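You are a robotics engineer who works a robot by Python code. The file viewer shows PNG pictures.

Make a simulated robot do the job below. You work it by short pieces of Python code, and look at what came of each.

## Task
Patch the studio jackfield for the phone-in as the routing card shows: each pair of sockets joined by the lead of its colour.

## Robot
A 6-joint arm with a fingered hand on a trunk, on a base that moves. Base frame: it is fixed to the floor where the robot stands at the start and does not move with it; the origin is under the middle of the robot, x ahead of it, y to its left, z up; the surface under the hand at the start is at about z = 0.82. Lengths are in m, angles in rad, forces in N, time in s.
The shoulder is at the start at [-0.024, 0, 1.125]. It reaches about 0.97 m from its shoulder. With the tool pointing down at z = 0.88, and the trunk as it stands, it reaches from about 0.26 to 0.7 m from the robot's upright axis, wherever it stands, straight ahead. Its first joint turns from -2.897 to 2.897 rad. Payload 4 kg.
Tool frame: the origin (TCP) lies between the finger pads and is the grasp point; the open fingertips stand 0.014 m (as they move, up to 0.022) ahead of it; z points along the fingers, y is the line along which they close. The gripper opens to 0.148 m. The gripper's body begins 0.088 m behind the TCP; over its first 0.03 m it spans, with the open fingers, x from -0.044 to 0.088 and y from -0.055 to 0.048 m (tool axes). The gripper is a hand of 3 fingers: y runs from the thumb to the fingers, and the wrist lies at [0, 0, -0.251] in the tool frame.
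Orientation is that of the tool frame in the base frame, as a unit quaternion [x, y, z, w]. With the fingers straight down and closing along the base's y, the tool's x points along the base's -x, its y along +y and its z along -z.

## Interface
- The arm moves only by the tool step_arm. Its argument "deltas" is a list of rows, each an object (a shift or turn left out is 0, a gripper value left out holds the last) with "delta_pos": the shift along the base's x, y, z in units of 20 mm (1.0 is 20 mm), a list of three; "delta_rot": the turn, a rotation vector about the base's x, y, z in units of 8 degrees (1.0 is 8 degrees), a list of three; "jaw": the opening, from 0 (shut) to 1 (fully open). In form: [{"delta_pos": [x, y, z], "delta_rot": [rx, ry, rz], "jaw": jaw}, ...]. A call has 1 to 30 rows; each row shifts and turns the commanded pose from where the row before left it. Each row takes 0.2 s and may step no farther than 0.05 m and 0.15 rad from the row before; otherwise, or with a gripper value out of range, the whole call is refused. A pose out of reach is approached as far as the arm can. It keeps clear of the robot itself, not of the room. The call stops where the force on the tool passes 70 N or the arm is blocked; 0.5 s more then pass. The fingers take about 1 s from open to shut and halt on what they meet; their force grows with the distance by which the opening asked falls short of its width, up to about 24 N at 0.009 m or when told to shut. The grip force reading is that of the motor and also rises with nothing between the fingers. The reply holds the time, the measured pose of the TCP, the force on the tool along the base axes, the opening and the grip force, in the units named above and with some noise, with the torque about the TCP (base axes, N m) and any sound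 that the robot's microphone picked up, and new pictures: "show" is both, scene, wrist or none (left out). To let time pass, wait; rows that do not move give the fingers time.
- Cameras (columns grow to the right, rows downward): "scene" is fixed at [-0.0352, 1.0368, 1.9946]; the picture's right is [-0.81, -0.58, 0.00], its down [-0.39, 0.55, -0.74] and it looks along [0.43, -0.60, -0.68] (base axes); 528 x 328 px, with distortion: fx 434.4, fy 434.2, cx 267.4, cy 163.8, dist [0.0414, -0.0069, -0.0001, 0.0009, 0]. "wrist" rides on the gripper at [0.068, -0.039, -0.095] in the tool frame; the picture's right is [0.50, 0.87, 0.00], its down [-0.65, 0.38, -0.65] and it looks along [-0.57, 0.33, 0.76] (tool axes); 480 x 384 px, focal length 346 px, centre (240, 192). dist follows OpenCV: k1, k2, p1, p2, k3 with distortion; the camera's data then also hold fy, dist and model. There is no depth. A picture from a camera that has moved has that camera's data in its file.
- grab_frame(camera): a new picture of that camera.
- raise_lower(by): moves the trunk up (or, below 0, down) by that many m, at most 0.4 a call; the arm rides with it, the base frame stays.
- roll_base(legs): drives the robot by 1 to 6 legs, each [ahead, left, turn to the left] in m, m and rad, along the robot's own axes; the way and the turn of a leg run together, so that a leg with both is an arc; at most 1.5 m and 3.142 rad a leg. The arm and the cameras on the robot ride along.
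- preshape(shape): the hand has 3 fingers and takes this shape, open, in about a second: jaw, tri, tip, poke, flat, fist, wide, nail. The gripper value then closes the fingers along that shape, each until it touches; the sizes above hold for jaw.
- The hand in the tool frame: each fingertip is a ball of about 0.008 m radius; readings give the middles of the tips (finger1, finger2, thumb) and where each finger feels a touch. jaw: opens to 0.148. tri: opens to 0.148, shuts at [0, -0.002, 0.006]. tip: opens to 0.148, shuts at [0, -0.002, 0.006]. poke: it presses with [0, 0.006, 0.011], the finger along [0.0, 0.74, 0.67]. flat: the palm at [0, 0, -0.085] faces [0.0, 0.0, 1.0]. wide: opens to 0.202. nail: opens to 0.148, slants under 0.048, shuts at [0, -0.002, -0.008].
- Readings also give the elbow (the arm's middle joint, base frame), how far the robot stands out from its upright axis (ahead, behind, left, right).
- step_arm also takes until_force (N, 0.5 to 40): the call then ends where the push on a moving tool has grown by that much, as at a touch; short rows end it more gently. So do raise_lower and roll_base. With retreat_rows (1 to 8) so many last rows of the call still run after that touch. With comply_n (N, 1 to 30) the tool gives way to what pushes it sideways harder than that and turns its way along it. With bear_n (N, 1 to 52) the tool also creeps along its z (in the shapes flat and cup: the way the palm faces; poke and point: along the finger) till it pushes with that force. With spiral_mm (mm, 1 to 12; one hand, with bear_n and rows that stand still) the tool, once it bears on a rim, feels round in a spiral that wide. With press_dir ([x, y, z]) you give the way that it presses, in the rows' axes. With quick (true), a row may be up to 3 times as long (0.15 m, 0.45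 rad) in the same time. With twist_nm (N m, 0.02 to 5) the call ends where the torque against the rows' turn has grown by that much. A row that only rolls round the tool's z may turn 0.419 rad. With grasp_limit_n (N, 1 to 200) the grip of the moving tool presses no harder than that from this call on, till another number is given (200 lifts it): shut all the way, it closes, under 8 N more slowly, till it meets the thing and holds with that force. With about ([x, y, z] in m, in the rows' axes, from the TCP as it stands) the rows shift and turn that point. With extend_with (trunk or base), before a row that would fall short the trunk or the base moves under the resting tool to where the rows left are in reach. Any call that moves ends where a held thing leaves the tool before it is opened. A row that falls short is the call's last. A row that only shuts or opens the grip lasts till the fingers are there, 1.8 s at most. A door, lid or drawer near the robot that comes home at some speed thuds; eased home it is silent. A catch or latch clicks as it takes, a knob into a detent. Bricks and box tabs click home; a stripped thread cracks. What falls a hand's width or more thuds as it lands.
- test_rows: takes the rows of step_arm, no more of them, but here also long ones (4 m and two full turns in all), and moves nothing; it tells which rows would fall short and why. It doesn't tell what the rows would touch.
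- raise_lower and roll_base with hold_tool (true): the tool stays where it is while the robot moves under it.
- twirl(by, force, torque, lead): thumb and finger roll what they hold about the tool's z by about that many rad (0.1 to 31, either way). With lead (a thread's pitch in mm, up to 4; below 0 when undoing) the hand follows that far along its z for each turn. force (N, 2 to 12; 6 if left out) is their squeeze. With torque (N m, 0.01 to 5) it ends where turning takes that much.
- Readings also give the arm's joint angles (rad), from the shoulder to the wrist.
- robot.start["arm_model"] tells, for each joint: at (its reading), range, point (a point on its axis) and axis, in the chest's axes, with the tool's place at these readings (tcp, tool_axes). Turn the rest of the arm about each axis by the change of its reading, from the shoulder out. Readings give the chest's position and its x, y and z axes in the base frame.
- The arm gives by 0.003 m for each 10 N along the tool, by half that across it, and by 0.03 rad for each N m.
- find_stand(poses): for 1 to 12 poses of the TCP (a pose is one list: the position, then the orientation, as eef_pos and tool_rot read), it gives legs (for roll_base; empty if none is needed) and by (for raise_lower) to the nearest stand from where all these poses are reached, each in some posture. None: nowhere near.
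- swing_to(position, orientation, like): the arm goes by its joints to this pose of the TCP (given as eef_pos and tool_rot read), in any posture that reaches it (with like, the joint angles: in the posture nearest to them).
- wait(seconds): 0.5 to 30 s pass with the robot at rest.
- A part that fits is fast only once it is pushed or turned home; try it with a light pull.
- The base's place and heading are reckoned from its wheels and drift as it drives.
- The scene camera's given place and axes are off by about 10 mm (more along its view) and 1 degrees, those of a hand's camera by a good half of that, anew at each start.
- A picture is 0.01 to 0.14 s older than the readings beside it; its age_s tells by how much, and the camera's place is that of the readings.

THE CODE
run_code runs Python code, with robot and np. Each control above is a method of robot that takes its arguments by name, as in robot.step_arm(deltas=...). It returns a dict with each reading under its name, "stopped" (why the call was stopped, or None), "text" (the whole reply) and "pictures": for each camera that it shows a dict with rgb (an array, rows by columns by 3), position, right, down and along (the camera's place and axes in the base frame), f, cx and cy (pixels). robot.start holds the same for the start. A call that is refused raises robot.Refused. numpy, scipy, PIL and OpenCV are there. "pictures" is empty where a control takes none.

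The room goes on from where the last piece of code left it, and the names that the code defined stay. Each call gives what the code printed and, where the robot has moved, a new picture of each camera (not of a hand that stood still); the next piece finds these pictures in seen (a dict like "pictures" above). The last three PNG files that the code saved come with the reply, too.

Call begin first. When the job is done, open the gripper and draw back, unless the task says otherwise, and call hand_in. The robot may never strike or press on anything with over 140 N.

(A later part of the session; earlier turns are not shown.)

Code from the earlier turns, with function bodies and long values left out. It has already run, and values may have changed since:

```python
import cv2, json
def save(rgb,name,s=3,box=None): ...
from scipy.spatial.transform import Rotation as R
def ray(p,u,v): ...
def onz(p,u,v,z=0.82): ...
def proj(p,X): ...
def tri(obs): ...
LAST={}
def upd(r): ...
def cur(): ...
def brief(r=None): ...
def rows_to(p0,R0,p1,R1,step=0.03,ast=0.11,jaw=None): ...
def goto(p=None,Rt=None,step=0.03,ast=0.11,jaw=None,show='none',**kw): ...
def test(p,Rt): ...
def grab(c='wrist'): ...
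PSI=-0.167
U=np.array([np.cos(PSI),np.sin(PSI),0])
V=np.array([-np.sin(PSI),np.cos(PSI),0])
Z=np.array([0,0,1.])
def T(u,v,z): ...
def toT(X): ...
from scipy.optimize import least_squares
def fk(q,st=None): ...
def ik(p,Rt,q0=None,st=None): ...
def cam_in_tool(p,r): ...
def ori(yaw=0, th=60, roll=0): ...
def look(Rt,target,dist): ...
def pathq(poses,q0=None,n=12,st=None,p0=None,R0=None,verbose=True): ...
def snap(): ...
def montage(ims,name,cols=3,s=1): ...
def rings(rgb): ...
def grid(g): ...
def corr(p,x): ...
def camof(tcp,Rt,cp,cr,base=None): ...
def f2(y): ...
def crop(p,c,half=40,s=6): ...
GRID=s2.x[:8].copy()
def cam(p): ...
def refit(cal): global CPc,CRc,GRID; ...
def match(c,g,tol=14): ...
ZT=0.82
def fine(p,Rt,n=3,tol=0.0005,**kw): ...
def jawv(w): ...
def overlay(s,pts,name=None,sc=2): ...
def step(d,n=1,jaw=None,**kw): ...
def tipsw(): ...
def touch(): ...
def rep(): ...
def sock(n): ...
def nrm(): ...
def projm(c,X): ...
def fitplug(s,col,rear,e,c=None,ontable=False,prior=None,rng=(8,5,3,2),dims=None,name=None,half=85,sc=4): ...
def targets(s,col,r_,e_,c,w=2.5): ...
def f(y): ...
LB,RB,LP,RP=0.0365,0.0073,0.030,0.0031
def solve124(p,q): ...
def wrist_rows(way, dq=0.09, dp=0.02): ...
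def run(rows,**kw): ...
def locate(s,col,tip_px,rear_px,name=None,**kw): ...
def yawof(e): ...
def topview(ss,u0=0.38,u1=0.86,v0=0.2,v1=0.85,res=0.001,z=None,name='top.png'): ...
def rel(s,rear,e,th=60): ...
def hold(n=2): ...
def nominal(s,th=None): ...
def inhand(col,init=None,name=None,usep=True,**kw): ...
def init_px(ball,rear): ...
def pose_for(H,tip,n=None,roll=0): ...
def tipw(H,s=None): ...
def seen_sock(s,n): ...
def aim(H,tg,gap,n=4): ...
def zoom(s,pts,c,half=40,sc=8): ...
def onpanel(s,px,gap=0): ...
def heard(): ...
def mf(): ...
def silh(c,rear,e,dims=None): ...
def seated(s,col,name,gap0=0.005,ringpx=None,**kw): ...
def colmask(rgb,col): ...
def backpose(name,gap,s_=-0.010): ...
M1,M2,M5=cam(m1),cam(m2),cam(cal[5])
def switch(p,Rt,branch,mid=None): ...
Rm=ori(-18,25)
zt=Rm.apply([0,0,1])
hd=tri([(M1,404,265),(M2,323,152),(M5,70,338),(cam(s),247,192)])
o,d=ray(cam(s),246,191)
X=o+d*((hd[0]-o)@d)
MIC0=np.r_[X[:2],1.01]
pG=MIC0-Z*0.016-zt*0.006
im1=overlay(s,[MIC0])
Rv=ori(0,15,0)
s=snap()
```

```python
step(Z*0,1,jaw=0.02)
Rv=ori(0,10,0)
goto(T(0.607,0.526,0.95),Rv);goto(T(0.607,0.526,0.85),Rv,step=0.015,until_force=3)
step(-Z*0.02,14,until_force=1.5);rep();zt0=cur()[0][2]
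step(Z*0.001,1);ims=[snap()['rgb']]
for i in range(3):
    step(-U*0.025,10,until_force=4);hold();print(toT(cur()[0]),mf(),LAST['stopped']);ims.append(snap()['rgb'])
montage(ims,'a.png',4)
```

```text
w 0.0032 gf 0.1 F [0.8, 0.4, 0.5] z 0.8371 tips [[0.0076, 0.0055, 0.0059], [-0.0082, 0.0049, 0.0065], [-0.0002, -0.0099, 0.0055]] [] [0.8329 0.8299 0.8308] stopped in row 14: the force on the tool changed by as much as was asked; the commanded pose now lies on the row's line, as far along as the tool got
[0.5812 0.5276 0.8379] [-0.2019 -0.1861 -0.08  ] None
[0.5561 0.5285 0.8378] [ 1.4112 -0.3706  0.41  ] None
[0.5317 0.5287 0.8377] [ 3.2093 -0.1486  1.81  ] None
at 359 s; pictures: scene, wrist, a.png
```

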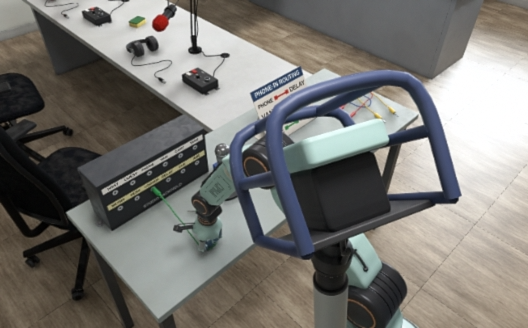

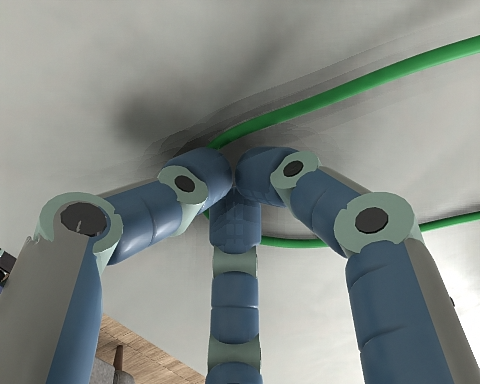

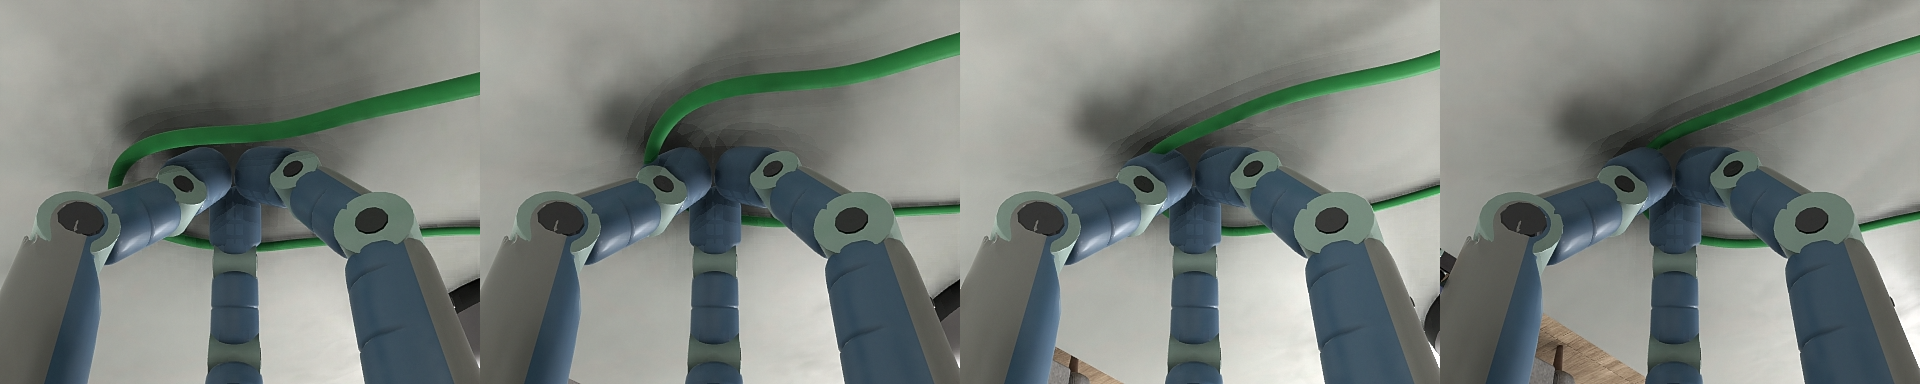

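```python
step(U*0.012+Z*0.002,4);step(Z*0.04,4);print(mf())
def survey(X=None,d=0.36,Rv=None,**kw):
    Rv=Rv or ori(0,15,0);X=T(0.62,0.49,ZT) if X is None else X
    p=look(Rv,X,d);p0=cur()[0]
    goto(np.r_[p0[:2],max(p0[2],p[2])],None);goto(p,Rv,jaw=1.0);hold(4);return snap()
s=survey();topview([s],v0=0.25,v1=0.75,res=0.0007)
```

```text
[-0.4942  0.5252  0.1   ]
at 366 s; pictures: scene, wrist, top.png
```

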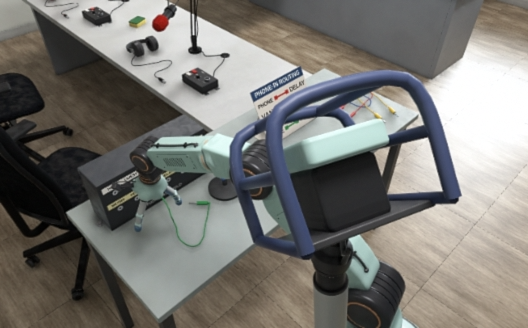

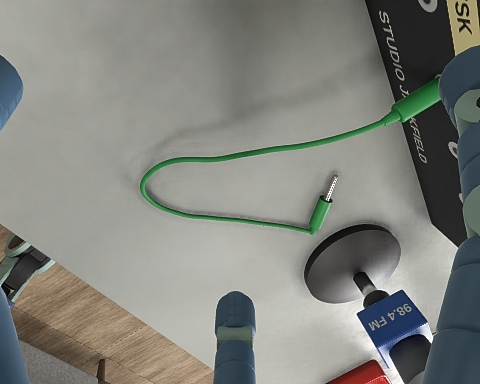

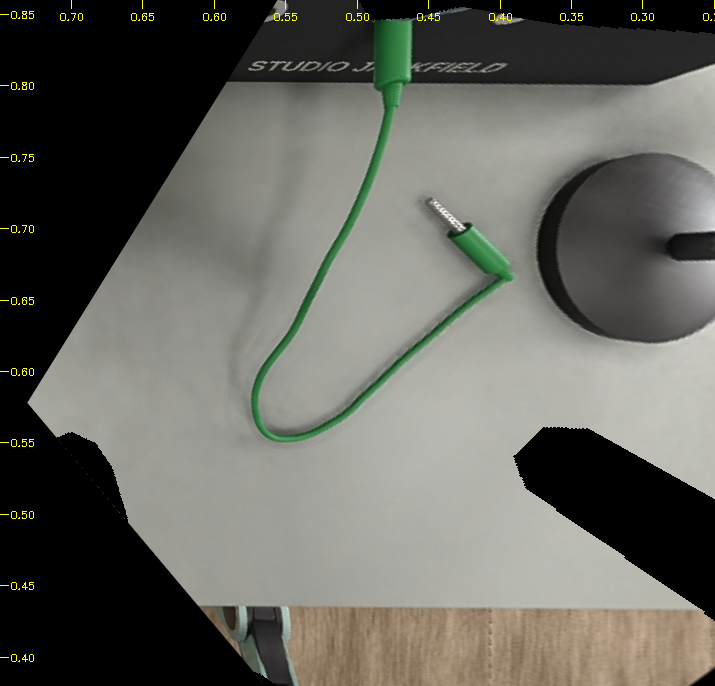

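```python
MICREL=R.from_euler('z',-GRID[3]).apply(T(0.687,0.3105,1.009)-sock('TAPE'))
def mic():return sock('TAPE')+R.from_euler('z',GRID[3]).apply(MICREL)
def reloc(ss,tol=(25,8,4)):
    global GRID
    old=GRID.copy()
    for t in tol:
        ob=[(cam(c),match(c,GRID,t)) for c in ss]
        def f(y):
            g=GRID.copy();g[:4]=y;G=grid(g);return np.r_[np.concatenate([proj(c,G[j])-uv for c,m in ob for j,uv,_ in m]),(y[2]-0.9377)/0.002]
        so=least_squares(f,GRID[:4],loss='soft_l1');GRID=GRID.copy();GRID[:4]=so.x
    print('reloc',[len(m) for c,m in ob],'rms %.2f'%np.sqrt(np.mean(so.fun**2)),GRID[:4],'shift',(GRID-old)[:4])
goto(T(0.55,0.55,1.08),ori(0,15,0))
r=upd(robot.roll_base(legs=[[0.08,0,0]]));print(r['robot x, y, heading'],r['stopped'],toT(cur()[0]))
def panelviews():
    ss=[]
    for yaw,th,roll,dist,tg in[(0,22,-60,0.38,T(.8,.5,.92)),(0,22,-110,0.37,T(.8,.53,.92)),(15,22,0,0.42,T(.8,.5,.92))][:2]:
        Rt=ori(yaw,th,roll);p=look(Rt,tg,dist);p[2]=max(p[2],1.04)
        ok,_=pathq([(p,Rt)]);assert ok
        goto(p,Rt);hold(2);ss.append(snap())
    return ss
ss=panelviews();reloc(ss);montage([a['rgb'] for a in ss],'a.png',2)
```

```text
[0.1606, 0.4617, -0.177] None [0.6285 0.5507 1.0803]
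[0.6487 0.6475 1.0661] q [-0.35  0.35  0.    1.62 -0.27  0.7   0.51] min|q6| 0.70 margin 0.93 err 0.0000 jump 0.07
[0.5811 0.5582 1.04  ] q [-0.2   0.18  0.    1.98 -0.21  0.49 -0.52] min|q6| 0.49 margin 0.59 err 0.0000 jump 0.09
reloc [11, 11] rms 0.38 [ 0.8032  0.504   0.937  -0.0098] shift [ 0.0006  0.0008 -0.0007 -0.0025]
at 375 s; pictures: scene, wrist, a.png
```

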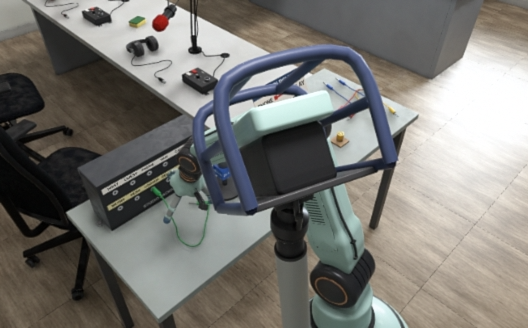

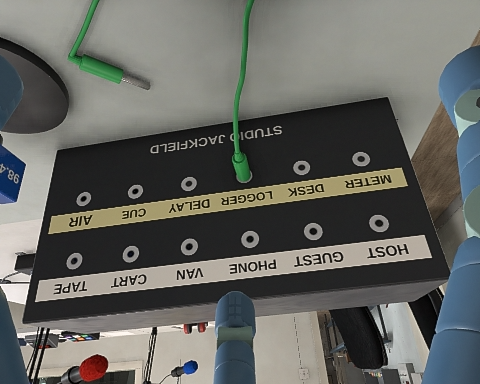

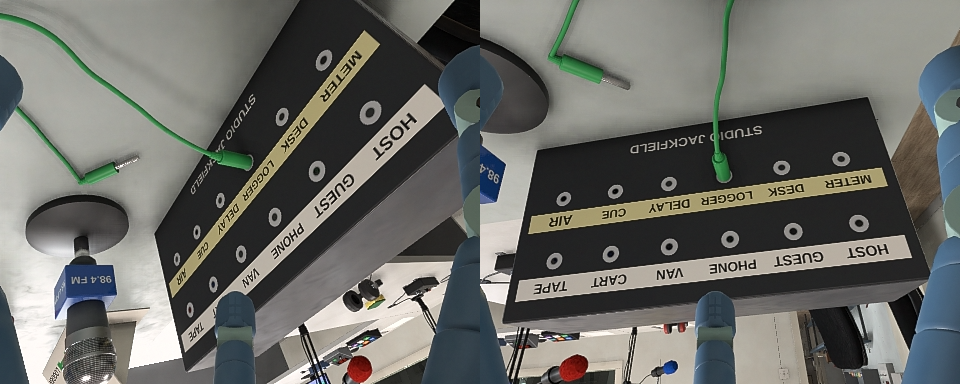

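```python
def handpts(r=0.018,nail=False):
    P=[]
    for a in(30,150,270):
        d=np.array([np.cos(np.radians(a)),np.sin(np.radians(a)),0]);z=np.array([0,0,1.])
        J=[(r,-0.009,.009),(r+.021,-0.016,.011),(0.0595+(r-.02)*.7,-0.044,.012),(0.035,-0.095,.013)] if nail else [(r,0.006,.009),(r+.016,-0.010,.011),(0.0495+(r-.02)*.7,-0.040,.012),(0.035,-0.095,.013)]
        for A,B in zip(J[:-1],J[1:]):
            for t in np.linspace(0,1,5):
                c=np.array(A)*(1-t)+np.array(B)*t;P.append(np.r_[d*c[0]+z*c[1],c[2]])
    for zz,rr in[(-0.10,0.04),(-0.125,0.04)]:
        for a in range(0,360,30):P.append([rr*np.cos(np.radians(a)),rr*np.sin(np.radians(a)),zz,0.013])
    for zz in(-0.15,-0.175,-0.2):P.append([0,0,zz,0.04])
    P.append([0,0,-0.251,0.065]);P.append([0.08,-0.046,-0.105,0.027])
    return np.array(P)
PLUGGED=['LOGGER']
def clear(p,Rt,r=0.018,nail=False,skip=()):
    Hp=handpts(r,nail);X=p+Rt.apply(Hp[:,:3]);rad=Hp[:,3];out={}
    m=mic();Rg=R.from_euler('z',PSI+GRID[3]).inv();L=Rg.apply(X-m)
    def box(L,c,h):
        q=np.abs(L-c)-h;return np.linalg.norm(np.maximum(q,0),axis=1)+np.minimum(q.max(1),0)
    rho=np.hypot(L[:,0],L[:,1])
    def cyl(R_,z0,z1):
        q=np.c_[rho-R_,np.abs(X[:,2]-(z0+z1)/2)-(z1-z0)/2];return np.linalg.norm(np.maximum(q,0),axis=1)+np.minimum(q.max(1),0)
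    out['mic']=(np.min([np.linalg.norm(L,axis=1)-0.028,cyl(0.024,0.88,1.01),box(L,[0,0,0.926-m[2]],[.028,.028,.02]),cyl(0.062,0.8,0.834),cyl(0.04,0.8,0.848),cyl(0.01,0.8,0.9)],0)-rad).min()
    Lp=Rg.apply(X-T(*GRID[:3]));out['panel']=(box(Lp,[0.07,0,-0.012],[0.07,0.21,0.108])-rad).min()
    out['table']=(X[:,2]-rad-ZT).min()
    for n in PLUGGED:
        if n in skip:continue
        A=Rg.apply(X-sock(n));t=np.clip(A[:,0],-0.05,0);out[n]=(np.linalg.norm(A-np.c_[t,0*t,0*t],axis=1)-0.0075-rad).min()
    return {k:int(round(v*1000)) for k,v in out.items()}
H0=(ori(0,56).inv().apply(T(-0.013,0,-0.0115)),ori(0,56).inv().apply(U))
for n,rolls in(('TAPE',(-30,-45,-60,-75,-90,-110)),('CUE',(0,-20,-40))):
    for ro in rolls:
        print(n,ro,[clear(*pose_for(H0,sock(n)-nrm()*g_,roll=ro),skip=[n]) for g_ in(0.012,-0.02)],toT(pose_for(H0,sock(n),roll=ro)[1].apply([0,0,-1])))
rG,eG,info=locate(ss[1],'g',(150,86),(82,61),half=50,sc=5,name='a.png')
```

```text
TAPE -30 [{'mic': -36, 'panel': 41, 'table': 131, 'LOGGER': 131}, {'mic': -16, 'panel': 9, 'table': 131, 'LOGGER': 119}] [-0.8263  0.2877  0.4843]
TAPE -45 [{'mic': -26, 'panel': 41, 'table': 123, 'LOGGER': 102}, {'mic': -7, 'panel': 9, 'table': 123, 'LOGGER': 87}] [-0.8251  0.4035  0.3954]
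TAPE -60 [{'mic': -14, 'panel': 41, 'table': 113, 'LOGGER': 80}, {'mic': 2, 'panel': 9, 'table': 113, 'LOGGER': 61}] [-0.8242  0.4924  0.2796]
TAPE -75 [{'mic': -4, 'panel': 41, 'table': 79, 'LOGGER': 71}, {'mic': 10, 'panel': 9, 'table': 79, 'LOGGER': 51}] [-0.8237  0.5483  0.1447]
TAPE -90 [{'mic': -3, 'panel': 41, 'table': 48, 'LOGGER': 80}, {'mic': 8, 'panel': 9, 'table': 48, 'LOGGER': 61}] [-0.8235  0.5673 -0.    ]
TAPE -110 [{'mic': -12, 'panel': 41, 'table': 15, 'LOGGER': 111}, {'mic': -5, 'panel': 9, 'table': 15, 'LOGGER': 93}] [-0.8238  0.5336 -0.1913]
CUE 0 [{'mic': 15, 'panel': 41, 'table': 71, 'LOGGER': 86}, {'mic': 16, 'panel': 9, 'table': 71, 'LOGGER': 74}] [-0.829   0.0082  0.5592]
CUE -20 [{'mic': 23, 'panel': 41, 'table': 61, 'LOGGER': 74}, {'mic': 23, 'panel': 9, 'table': 61, 'LOGGER': 54}] [-0.8271  0.1994  0.5255]
CUE -40 [{'mic': 34, 'panel': 41, 'table': 51, 'LOGGER': 49}, {'mic': 34, 'panel': 9, 'table': 51, 'LOGGER': 20}] [-0.8255  0.3676  0.4284]
rear [0.6725 0.4088 0.8273] yaw 45.4 len 0.0654 61 0.34
at 375 s; pictures: a.png
```

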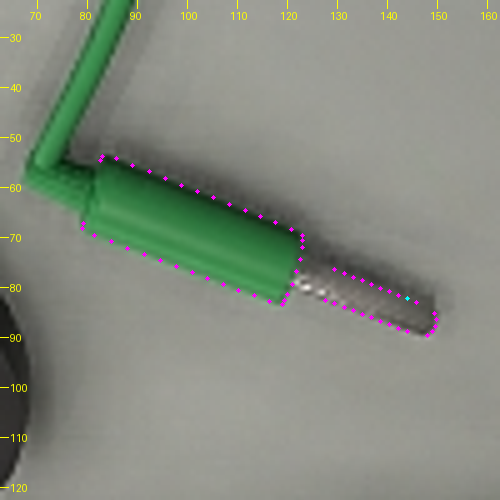

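```python
def Apose(r_,e_,k,off=0.0065):
    # k: which layout; finger1 direction = plug yaw + 30 + 60*k
    y1=yawof(e_)+30+60*k;Rt=ori(y1,0,0)
    dirs=[y1,y1-120,y1+120];lone=[d for d in dirs if abs(np.cos(np.radians(d-yawof(e_))))<0.1][0]
    l=np.cos(np.radians(lone))*U+np.sin(np.radians(lone))*V
    p=r_+e_*LB/2-l*off;p[2]=ZT+0.004
    return p,Rt,l
for k in range(-3,3):
    p,Rt,l=Apose(rG,eG,k);q,e=ik(p,Rt,[0,.6,0,1.2,0,1.2,1.05-np.radians(yawof(eG)+30+60*k)]);print(k,toT(l),clear(p,Rt,0.026,True),q.round(2),round(e,4))
```

```text
-3 [-0.7125  0.7017  0.    ] {'mic': -5, 'panel': 19, 'table': 4, 'LOGGER': 79} [0.09 0.94 0.   1.21 0.02 0.86 2.77] 0.0
-2 [ 0.7125 -0.7017  0.    ] {'mic': 14, 'panel': 6, 'table': 4, 'LOGGER': 56} [0.08 0.91 0.   1.26 0.01 0.83 1.73] 0.0
-1 [-0.7125  0.7017  0.    ] {'mic': -5, 'panel': 39, 'table': 4, 'LOGGER': 24} [0.09 0.94 0.   1.21 0.02 0.86 0.67] 0.0
0 [ 0.7125 -0.7017  0.    ] {'mic': 14, 'panel': 64, 'table': 4, 'LOGGER': 62} [ 0.08  0.91  0.    1.26  0.01  0.83 -0.36] 0.0
1 [-0.7125  0.7017  0.    ] {'mic': -5, 'panel': 39, 'table': 4, 'LOGGER': 79} [ 0.09  0.94  0.    1.21  0.02  0.86 -1.42] 0.0
2 [ 0.7125 -0.7017  0.    ] {'mic': -25, 'panel': 64, 'table': 4, 'LOGGER': 62} [ 0.08  0.91  0.    1.26  0.01  0.83 -2.46] 0.0
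at 375 s; pictures: none, as the robot has not moved
```

```python
goto(T(0.62,0.48,1.05),ori(60,5,0))
upd(robot.preshape(shape='nail'));step(Z*0,1,jaw=jawv(0.036))
p,Rt,l=Apose(rG,eG,0)
goto(T(0.64,0.46,0.96),Rt);goto(p+Z*0.06,Rt,step=0.015,until_force=4);goto(p+Z*0.022,Rt,step=0.01,until_force=4)
s=snap();rep();rG,eG,info=fitplug(s,'g',rG,eG,ontable=True,name='a.png');print(toT(rG),yawof(eG),info['n'],info['rms'])
```

```text
w 0.0353 gf 0.0 F [0.31, 0.65, -0.05] z 0.8456 tips [[0.0218, 0.0133, -0.0078], [-0.0217, 0.0141, -0.0076], [0.0004, -0.0261, -0.0083]] [] [0.8534 0.8533 0.8538] None
[0.6727 0.4093 0.8273] 44.688577938431884 19 0.33
at 388 s; pictures: scene, wrist, a.png
```

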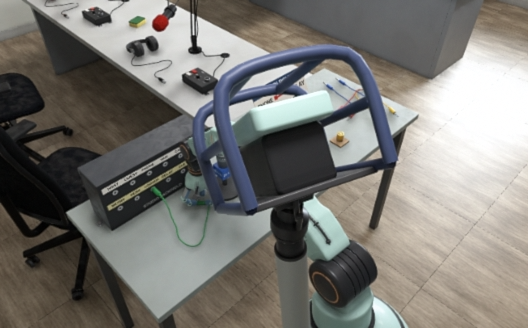

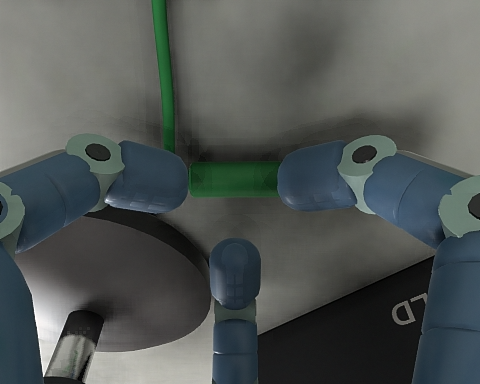

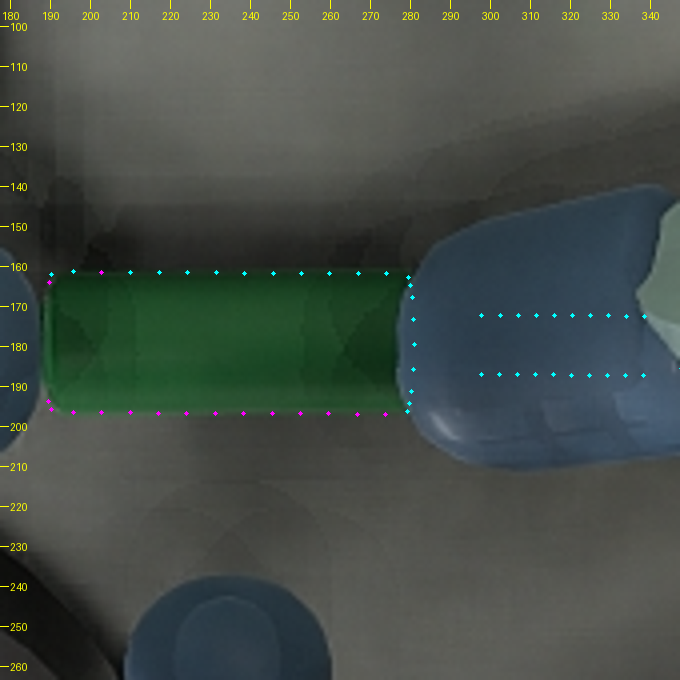

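```python
p,Rt,l=Apose(rG,eG,0,0.006)
step(Z*0,1,jaw=jawv(0.032));fine(p+Z*0.016,Rt)
step(-Z*0.024,16,until_force=2.0);rep();ims=[snap()['rgb']]
r=upd(robot.step_arm(deltas=[{}]*3,bear_n=3));rep()
r=upd(robot.step_arm(deltas=[{'jaw':0.0}]+[{}]*4,bear_n=3,grasp_limit_n=6));rep();ims.append(snap()['rgb'])
step(Z*0.012,4);hold();rep();ims.append(snap()['rgb'])
montage([a[90:300,100:380] for a in ims],'a.png',3,2)
```

```text
w 0.0312 gf 0.0 F [0.3, 0.1, 1.8] z 0.8233 tips [[0.0199, 0.0123, -0.0086], [-0.0214, 0.012, -0.0082], [0.0005, -0.024, -0.0082]] [] [0.8318 0.8316 0.8315] stopped in row 14: the force on the tool changed by as much as was asked; the commanded pose now lies on the row's line, as far along as the tool got
w 0.0321 gf 0.1 F [0.58, -0.39, 2.08] z 0.8232 tips [[0.0199, 0.0123, -0.0086], [-0.0214, 0.012, -0.0082], [0.0005, -0.024, -0.0082]] [] [0.8317 0.8315 0.8314] None
w 0.0051 gf 6.2 F [-0.78, -0.2, 2.14] z 0.8213 tips [[0.0028, 0.003, -0.0085], [-0.0103, 0.0066, -0.0103], [-0.0002, -0.0082, -0.0095]] [] [0.8298 0.8316 0.8308] None
w 0.0001 gf 6.4 F [-0.09, 0.0, -0.12] z 0.823 tips [[0.004, 0.0021, -0.005], [-0.0069, 0.0031, -0.0071], [0.0, -0.0079, -0.0077]] [] [0.828  0.8301 0.8307] None
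at 402 s; pictures: scene, wrist, a.png
```

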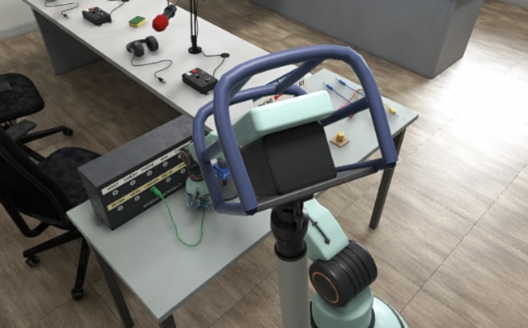

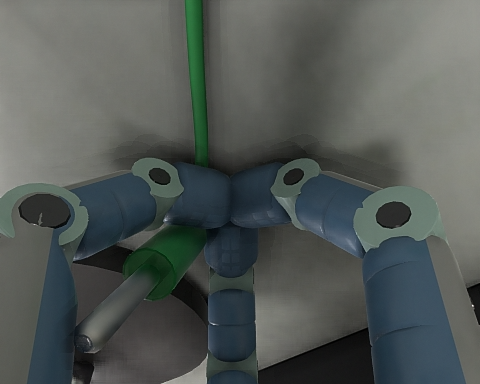

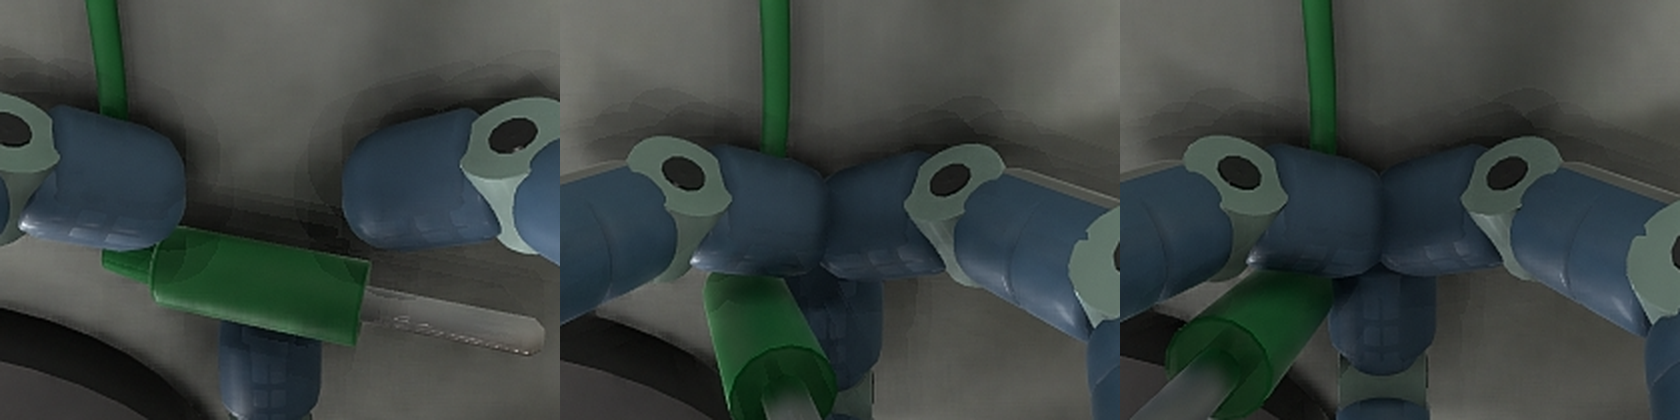

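```python
ims=[]
for w in(0.012,0.024,0.036):
    step(Z*0,1,jaw=jawv(w),grasp_limit_n=200);hold();rep();ims.append(snap()['rgb'])
step(Z*0.008,4);hold();rep();ims.append(snap()['rgb'])
montage(ims,'a.png',4)
```

```text
w 0.0116 gf 0.0 F [-0.07, -0.17, 0.1] z 0.8229 tips [[0.0113, 0.0061, -0.0081], [-0.0124, 0.0065, -0.0082], [0.0, -0.0143, -0.0078]] [] [0.8309 0.8311 0.8307] None
w 0.0236 gf 0.3 F [0.05, -0.08, -0.1] z 0.8229 tips [[0.0165, 0.0103, -0.0079], [-0.017, 0.0104, -0.008], [0.0004, -0.0199, -0.0075]] [] [0.8307 0.831  0.8304] None
w 0.0354 gf 0.0 F [-0.05, 0.02, -0.06] z 0.8229 tips [[0.0224, 0.0129, -0.0074], [-0.0228, 0.013, -0.0088], [-0.0003, -0.0261, -0.0086]] [] [0.8302 0.8318 0.8315] None
w 0.0354 gf 0.1 F [0.17, 0.26, 0.06] z 0.831 tips [[0.0224, 0.0129, -0.0074], [-0.0228, 0.013, -0.0088], [-0.0003, -0.0261, -0.0086]] [] [0.8383 0.8399 0.8396] None
at 411 s; pictures: scene, wrist, a.png
```

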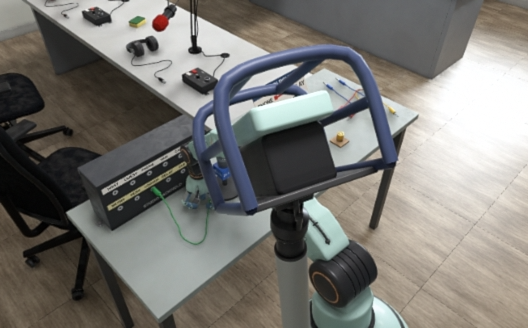

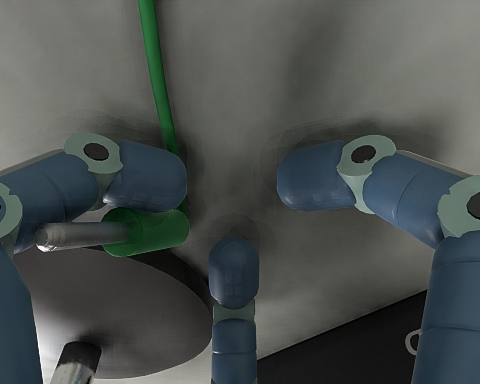

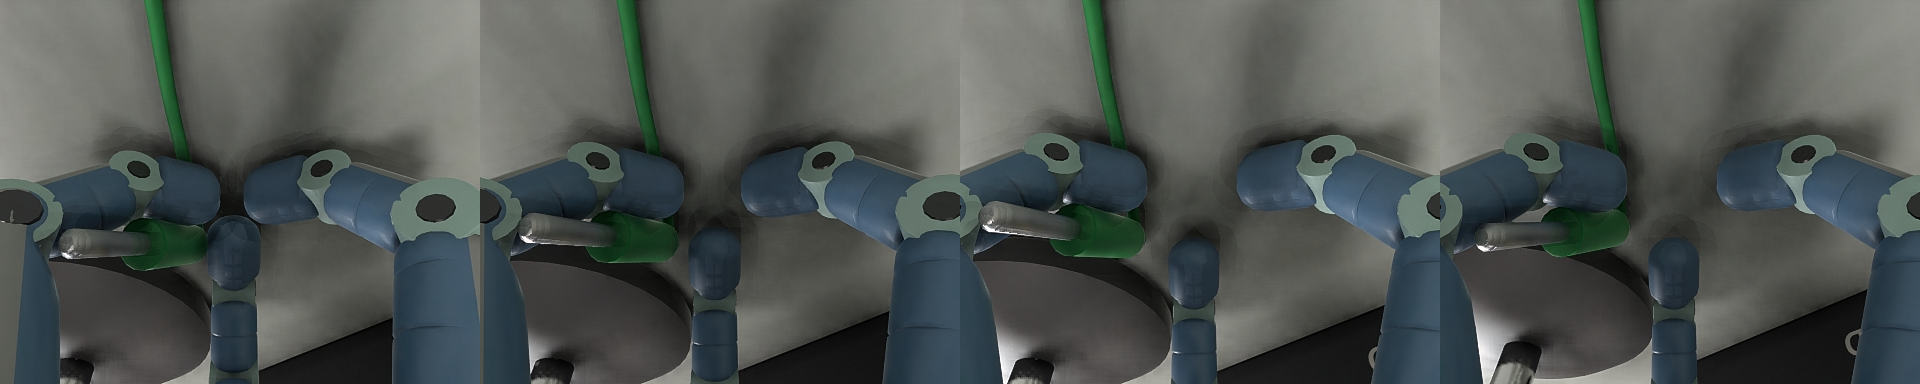

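```python
dd=np.cos(np.radians(150))*U+np.sin(np.radians(150))*V
ims=[]
for i in range(4):
    step(dd*0.012+Z*0.003,6,until_force=3);hold();ims.append(snap()['rgb']);print(mf(),heard())
montage(ims,'a.png',4)
```

```text
[ 0.127  -0.2118 -0.19  ] []
[0.2925 0.0696 0.04  ] []
[0.2228 0.4229 0.    ] []
[-0.1775 -0.0299 -0.43  ] []
at 422 s; pictures: scene, wrist, a.png
```

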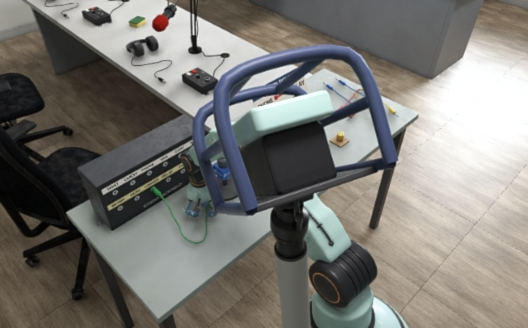

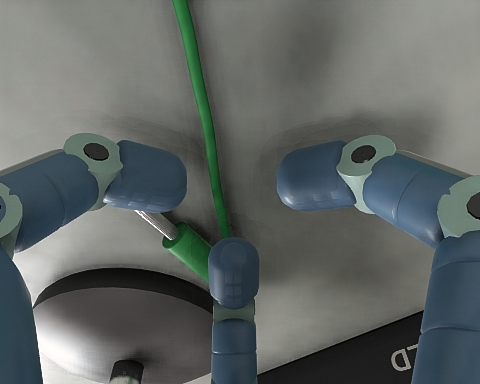

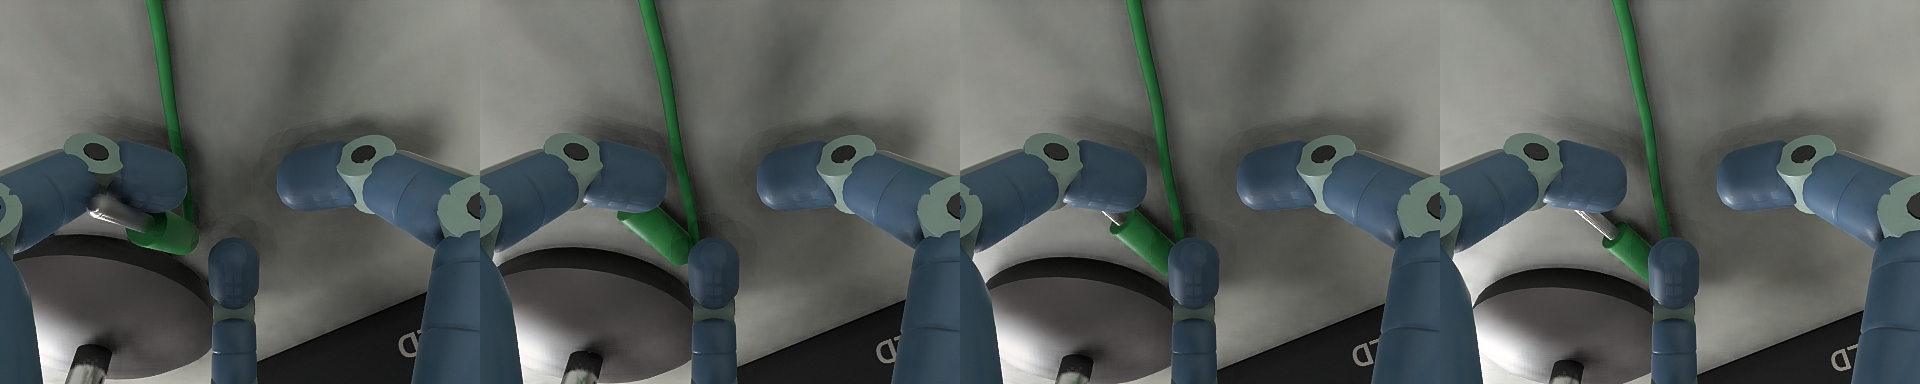

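```python
step(Z*0.08,6)
goto(T(0.60,0.5,1.0),ori(30,8,0))
s=survey();topview([s],v0=0.25,v1=0.75,res=0.0007)
```

```text
at 429 s; pictures: scene, wrist, top.png
```

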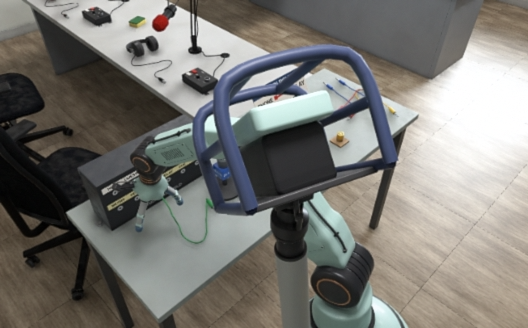

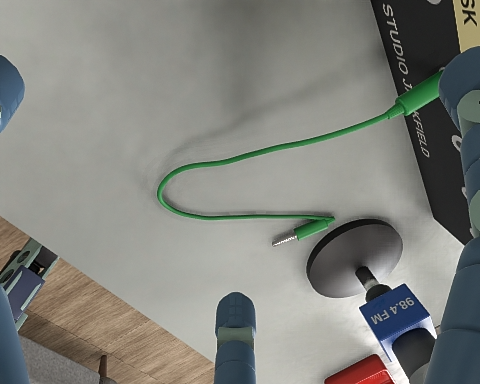

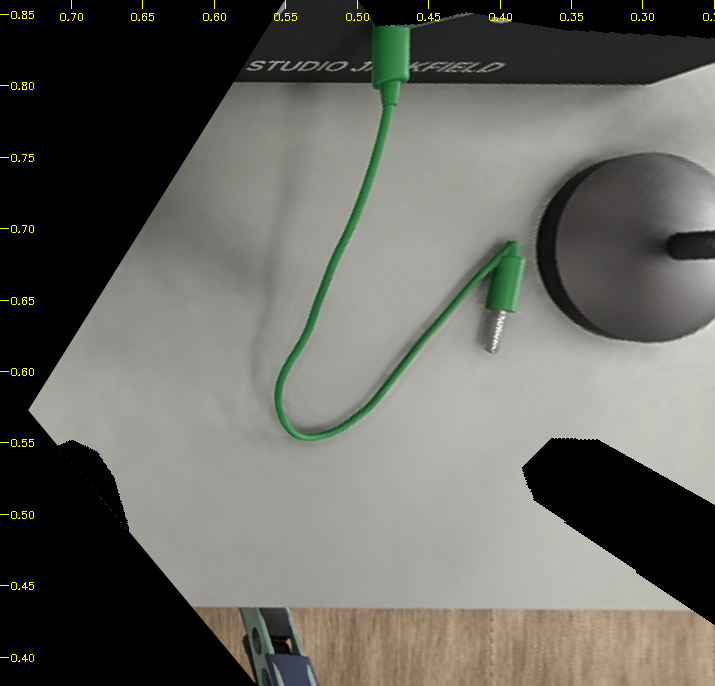

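```python
upd(robot.preshape(shape='tri'));step(Z*0,1,jaw=0.01)
Rv=ori(50,0,0);P=T(0.618,0.455,0)
print(clear(P+Z*0.84,Rv,0.008))
goto(P+Z*0.96,Rv);goto(P+Z*0.865,Rv,step=0.015,until_force=3);fine(P+Z*0.858,Rv)
s=snap();im0=overlay(s,[P+Z*0.8222],sc=1)
step(-Z*0.024,16,until_force=1.5);rep()
step(-Z*0.0006,1);hold();print(mf());ims=[im0,snap()['rgb']]
for i in range(3):
    step(-U*0.035,10,until_force=4);hold();print(toT(cur()[0]),mf(),LAST['stopped']);ims.append(snap()['rgb'])
montage(ims,'a.png',5,0.8)
```

```text
{'mic': 60, 'panel': 129, 'table': 5, 'LOGGER': 102}
w 0.0 gf 23.9 F [0.1, -0.5, 0.1] z 0.8377 tips [[0.0052, 0.003, 0.0058], [-0.005, 0.0025, 0.006], [-0.0001, -0.0067, 0.0051]] [] [0.8319 0.8317 0.8326] stopped in row 16: the force on the tool changed by as much as was asked; the commanded pose now lies on the row's line, as far along as the tool got
[-0.0634  0.4964  2.49  ]
[0.5824 0.4556 0.8384] [-0.0188  0.4126  0.33  ] None
[0.5496 0.4557 0.8381] [-1.1675  0.1277  3.65  ] None
[0.5136 0.4555 0.8385] [1.5649 0.1015 2.66  ] None
at 459 s; pictures: scene, wrist, a.png
```

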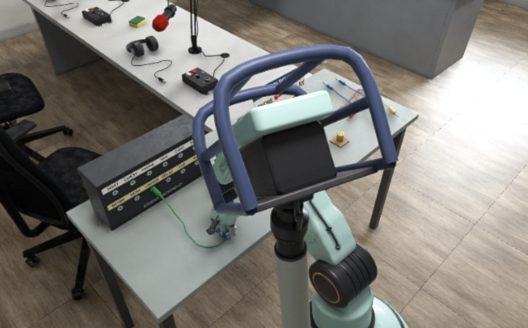

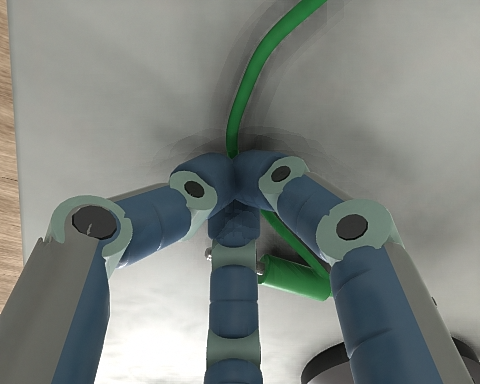

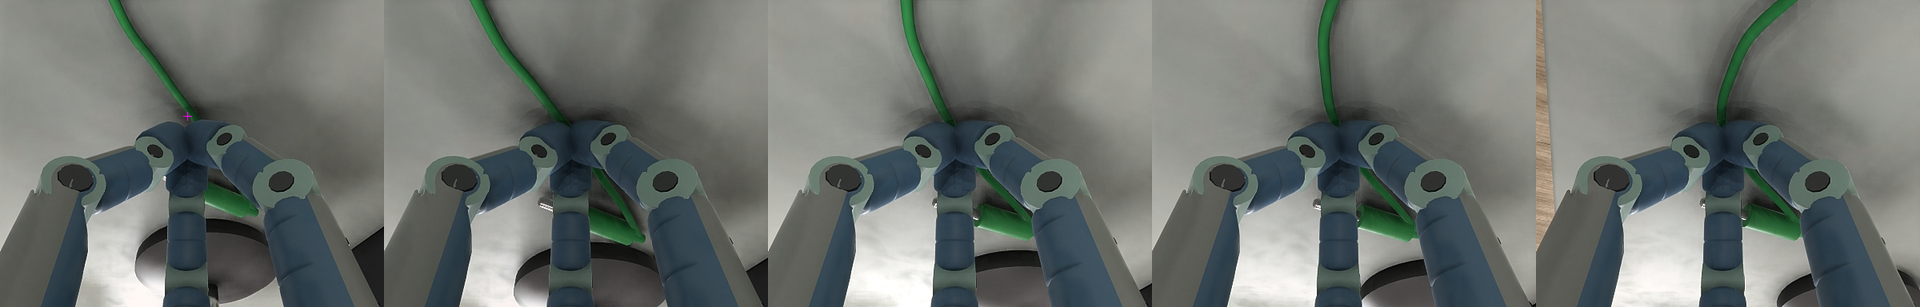

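```python
ims=[]
z0=cur()[0][2]-0.0008
for P,yw in((T(0.525,0.485,0),38),(T(0.55,0.51,0),22),(T(0.58,0.525,0),5)):
    p0,R0=cur();d=P-p0;d[2]=0
    rows=rows_to(p0,R0,p0+d,R.from_euler('z',yw-yawof(R0.apply([.866,.5,0])),degrees=True)*R0,0.004,0.05)
    run(rows,until_force=5);hold();print(toT(cur()[0]),mf(),LAST['stopped']);ims.append(snap()['rgb'])
montage(ims,'a.png',3,1.2)
```

```text
STOPPED stopped in row 5: the force on the tool changed by as much as was asked; the commanded pose now lies on the row's line, as far along as the tool got
[0.518  0.4682 0.8372] [ 0.4609 -0.3279  4.67  ] None
STOPPED stopped in row 11: the force on the tool changed by as much as was asked; the commanded pose now lies on the row's line, as far along as the tool got
[0.5421 0.4962 0.8378] [0.5094 1.0087 2.84  ] None
[0.5798 0.524  0.8365] [-0.8777 -0.9897  3.38  ] None
at 469 s; pictures: scene, wrist, a.png
```

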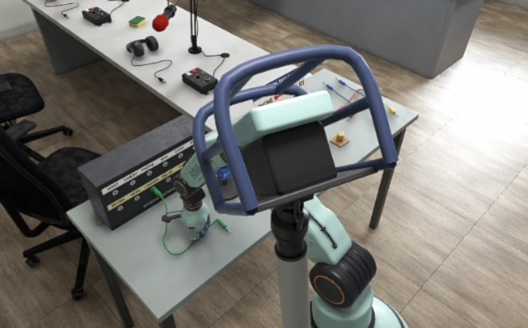

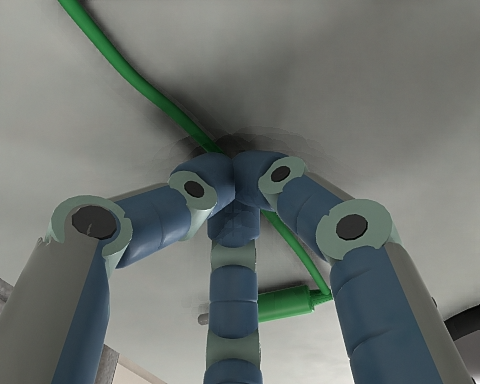

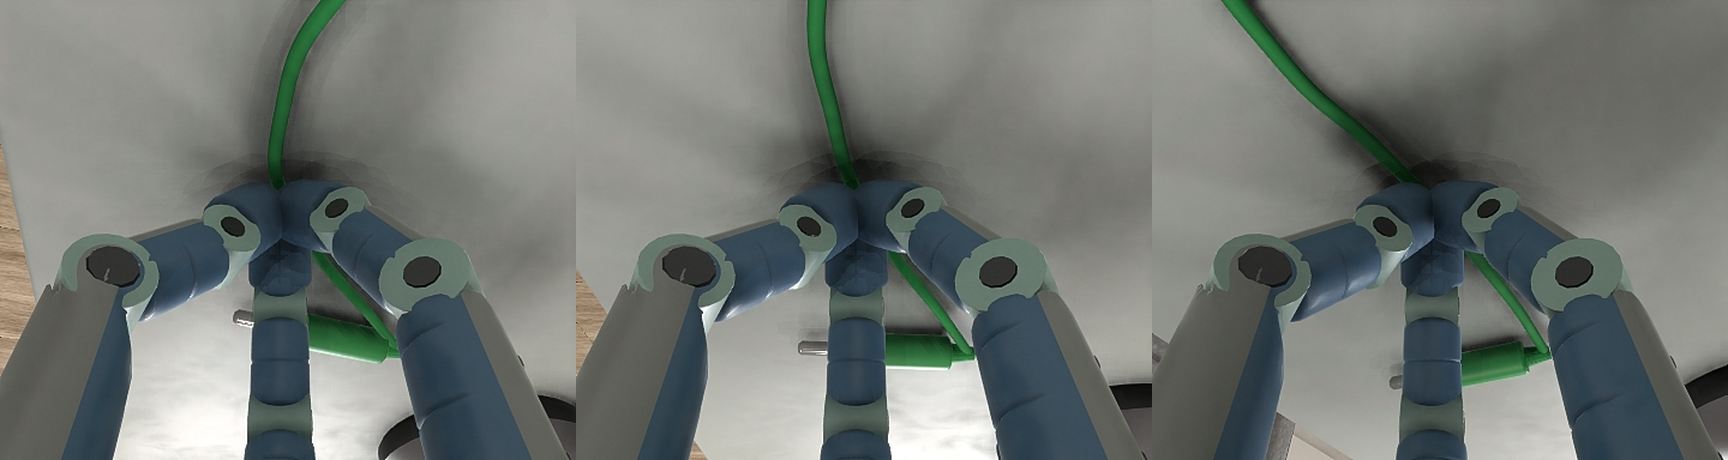

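```python
step(Z*0.008,4);hold(4);step(Z*0.05,4)
s=survey(T(0.58,0.5,ZT));topview([s],v0=0.25,v1=0.75,res=0.0007)
```

```text
at 475 s; pictures: scene, wrist, top.png
```

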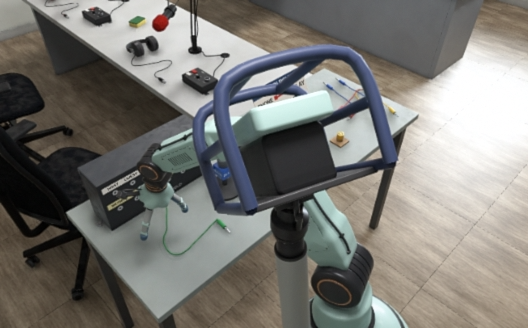

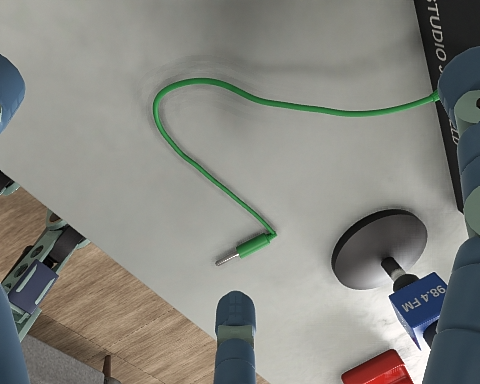

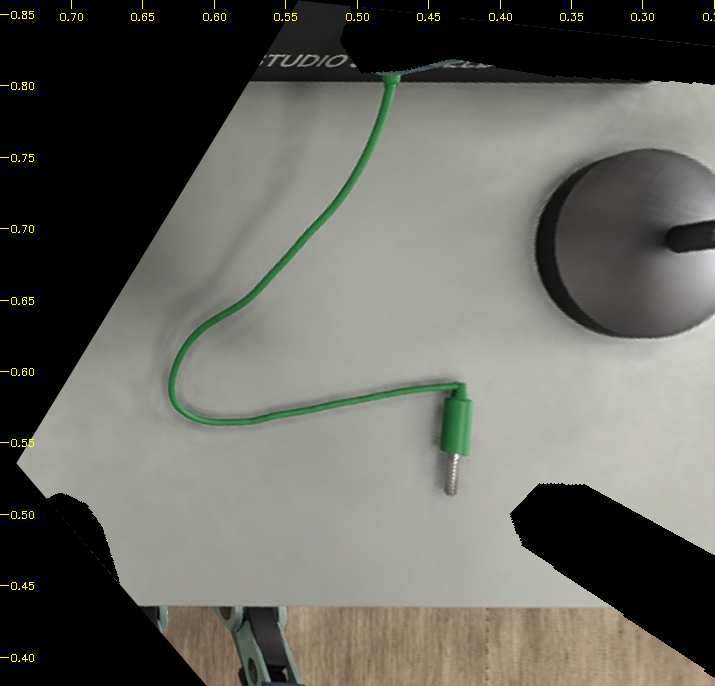

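```python
rG,eG,info=locate(s,'g',(216,263),(267.5,238),half=50,sc=5)
for k in range(-4,2):
    p,Rt,l=Apose(rG,eG,k);q,e=ik(p,Rt,[0,.6,0,1.2,0,1.2,1.05-np.radians(yawof(eG)+30+60*k)]);print(k,toT(l),clear(p,Rt,0.026,True),q.round(2),round(e,4))
```

```text
rear [0.5814 0.4338 0.8273] yaw 175.3 len 0.0658 51 0.44
-4 [0.0813 0.9967 0.    ] {'mic': 45, 'panel': 130, 'table': 4, 'LOGGER': 96} [0.09 0.68 0.   1.8  0.02 0.53 1.53] 0.0
-3 [-0.0813 -0.9967 -0.    ] {'mic': 77, 'panel': 170, 'table': 4, 'LOGGER': 132} [0.07 0.68 0.   1.8  0.02 0.53 0.52] 0.0
-2 [0.0813 0.9967 0.    ] {'mic': 45, 'panel': 175, 'table': 4, 'LOGGER': 161} [ 0.09  0.68  0.    1.8   0.02  0.53 -0.56] 0.0
-1 [-0.0813 -0.9967 -0.    ] {'mic': 77, 'panel': 170, 'table': 4, 'LOGGER': 132} [ 0.07  0.68  0.    1.8   0.02  0.53 -1.58] 0.0
0 [0.0813 0.9967 0.    ] {'mic': 45, 'panel': 175, 'table': 4, 'LOGGER': 161} [ 0.09  0.68  0.    1.8   0.02  0.53 -2.65] 0.0
1 [-0.0813 -0.9967 -0.    ] {'mic': 26, 'panel': 136, 'table': 4, 'LOGGER': 132} [ 0.07  0.68  0.    1.8   0.02  0.53 -3.67] 0.0
at 475 s; pictures: none, as the robot has not moved
```

```python
def A_down(col,r_,e_,k,w=0.033,off=0.006):
    p,Rt,l=Apose(r_,e_,k,off)
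    if LAST['shape']!='nail':upd(robot.preshape(shape='nail'))
    step(Z*0,1,jaw=jawv(w))
    goto(np.r_[p[:2],max(cur()[0][2],0.93)],Rt);goto(p+Z*0.05,Rt,step=0.02);fine(p+Z*0.024,Rt,step=0.01,until_force=4)
    s=snap();r_,e_,info=fitplug(s,col,r_,e_,ontable=True);print(toT(r_),yawof(e_),info['n'],info['rms'])
    p,Rt,l=Apose(r_,e_,k,off);fine(p+Z*0.016,Rt)
    step(-Z*0.024,16,until_force=2.0);rep();s=snap()
    montage([info['im'],cv2.resize(s['rgb'][:,48:432],(680,680))],'a.png',2,0.8)
    return r_,e_
goto(T(0.58,0.48,1.0),ori(-20,0,0))
rG,eG=A_down('g',rG,eG,-4)
```

```text
[0.5803 0.4344 0.8273] 174.43311849715613 49 0.55
w 0.033 gf 0.1 F [0.2, 0.2, 1.4] z 0.8193 tips [[0.0209, 0.013, -0.0087], [-0.02, 0.0127, -0.0079], [-0.0003, -0.0235, -0.008]] ['touch: [-, [-0.017, 0.0099, 0.0001], -]'] [0.828  0.8272 0.8273] stopped in row 15: the force on the tool changed by as much as was asked; the commanded pose now lies on the row's line, as far along as the tool got
at 492 s; pictures: scene, wrist, a.png
```

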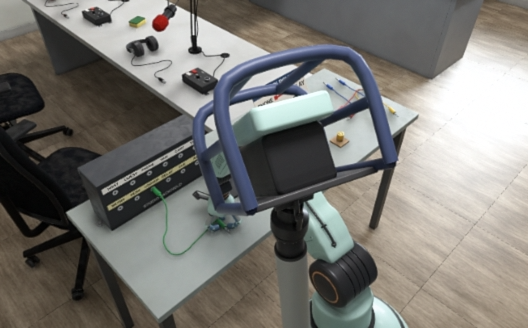

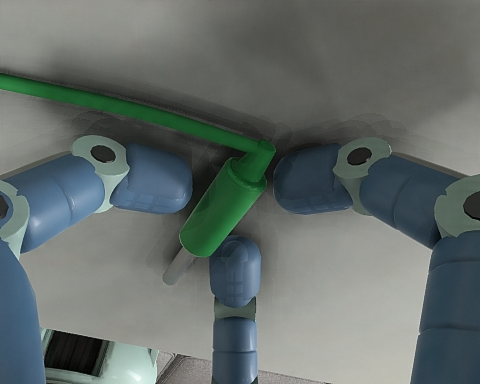

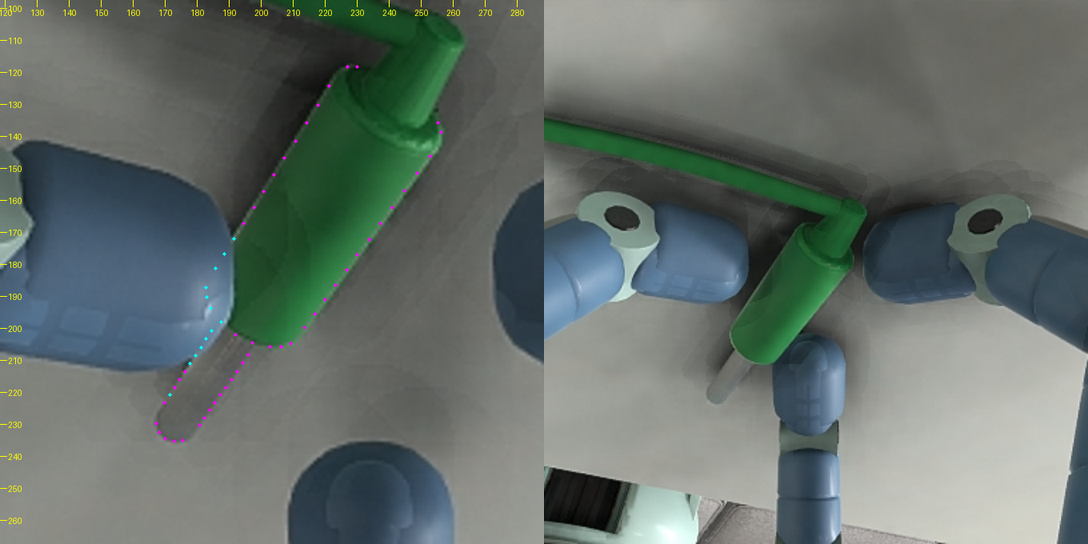

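```python
def A_close(lim=6,lift=0.012):
    step(-Z*0.0006,1)
    upd(robot.step_arm(deltas=[{'jaw':0.0}],grasp_limit_n=lim));hold(3);rep();ims=[snap()['rgb']]
    step(Z*lift,4);hold();rep();ims.append(snap()['rgb'])
    montage([a[70:320,90:390] for a in ims],'a.png',2,2)
A_close()
```

```text
w 0.0168 gf 6.4 F [0.19, 0.25, 0.36] z 0.8191 tips [[0.0091, 0.0073, -0.0093], [-0.0111, 0.0061, -0.0101], [0.0, -0.019, -0.0079]] ['touch: [[0.0095, 0.0019, -0.009], [-0.0119, 0.0005, -0.009], [-0.0003, -0.0142, -0.0086]]'] [0.8284 0.8292 0.827 ] None
w 0.0162 gf 6.2 F [0.17, -0.37, 0.04] z 0.8322 tips [[0.0091, 0.0073, -0.0093], [-0.0111, 0.0061, -0.0101], [0.0, -0.019, -0.0079]] ['touch: [[0.009, 0.0009, -0.0093], [-0.0104, 0.0005, -0.009], [0.0, -0.0144, -0.0094]]'] [0.8415 0.8423 0.8401] None
at 496 s; pictures: scene, wrist, a.png
```

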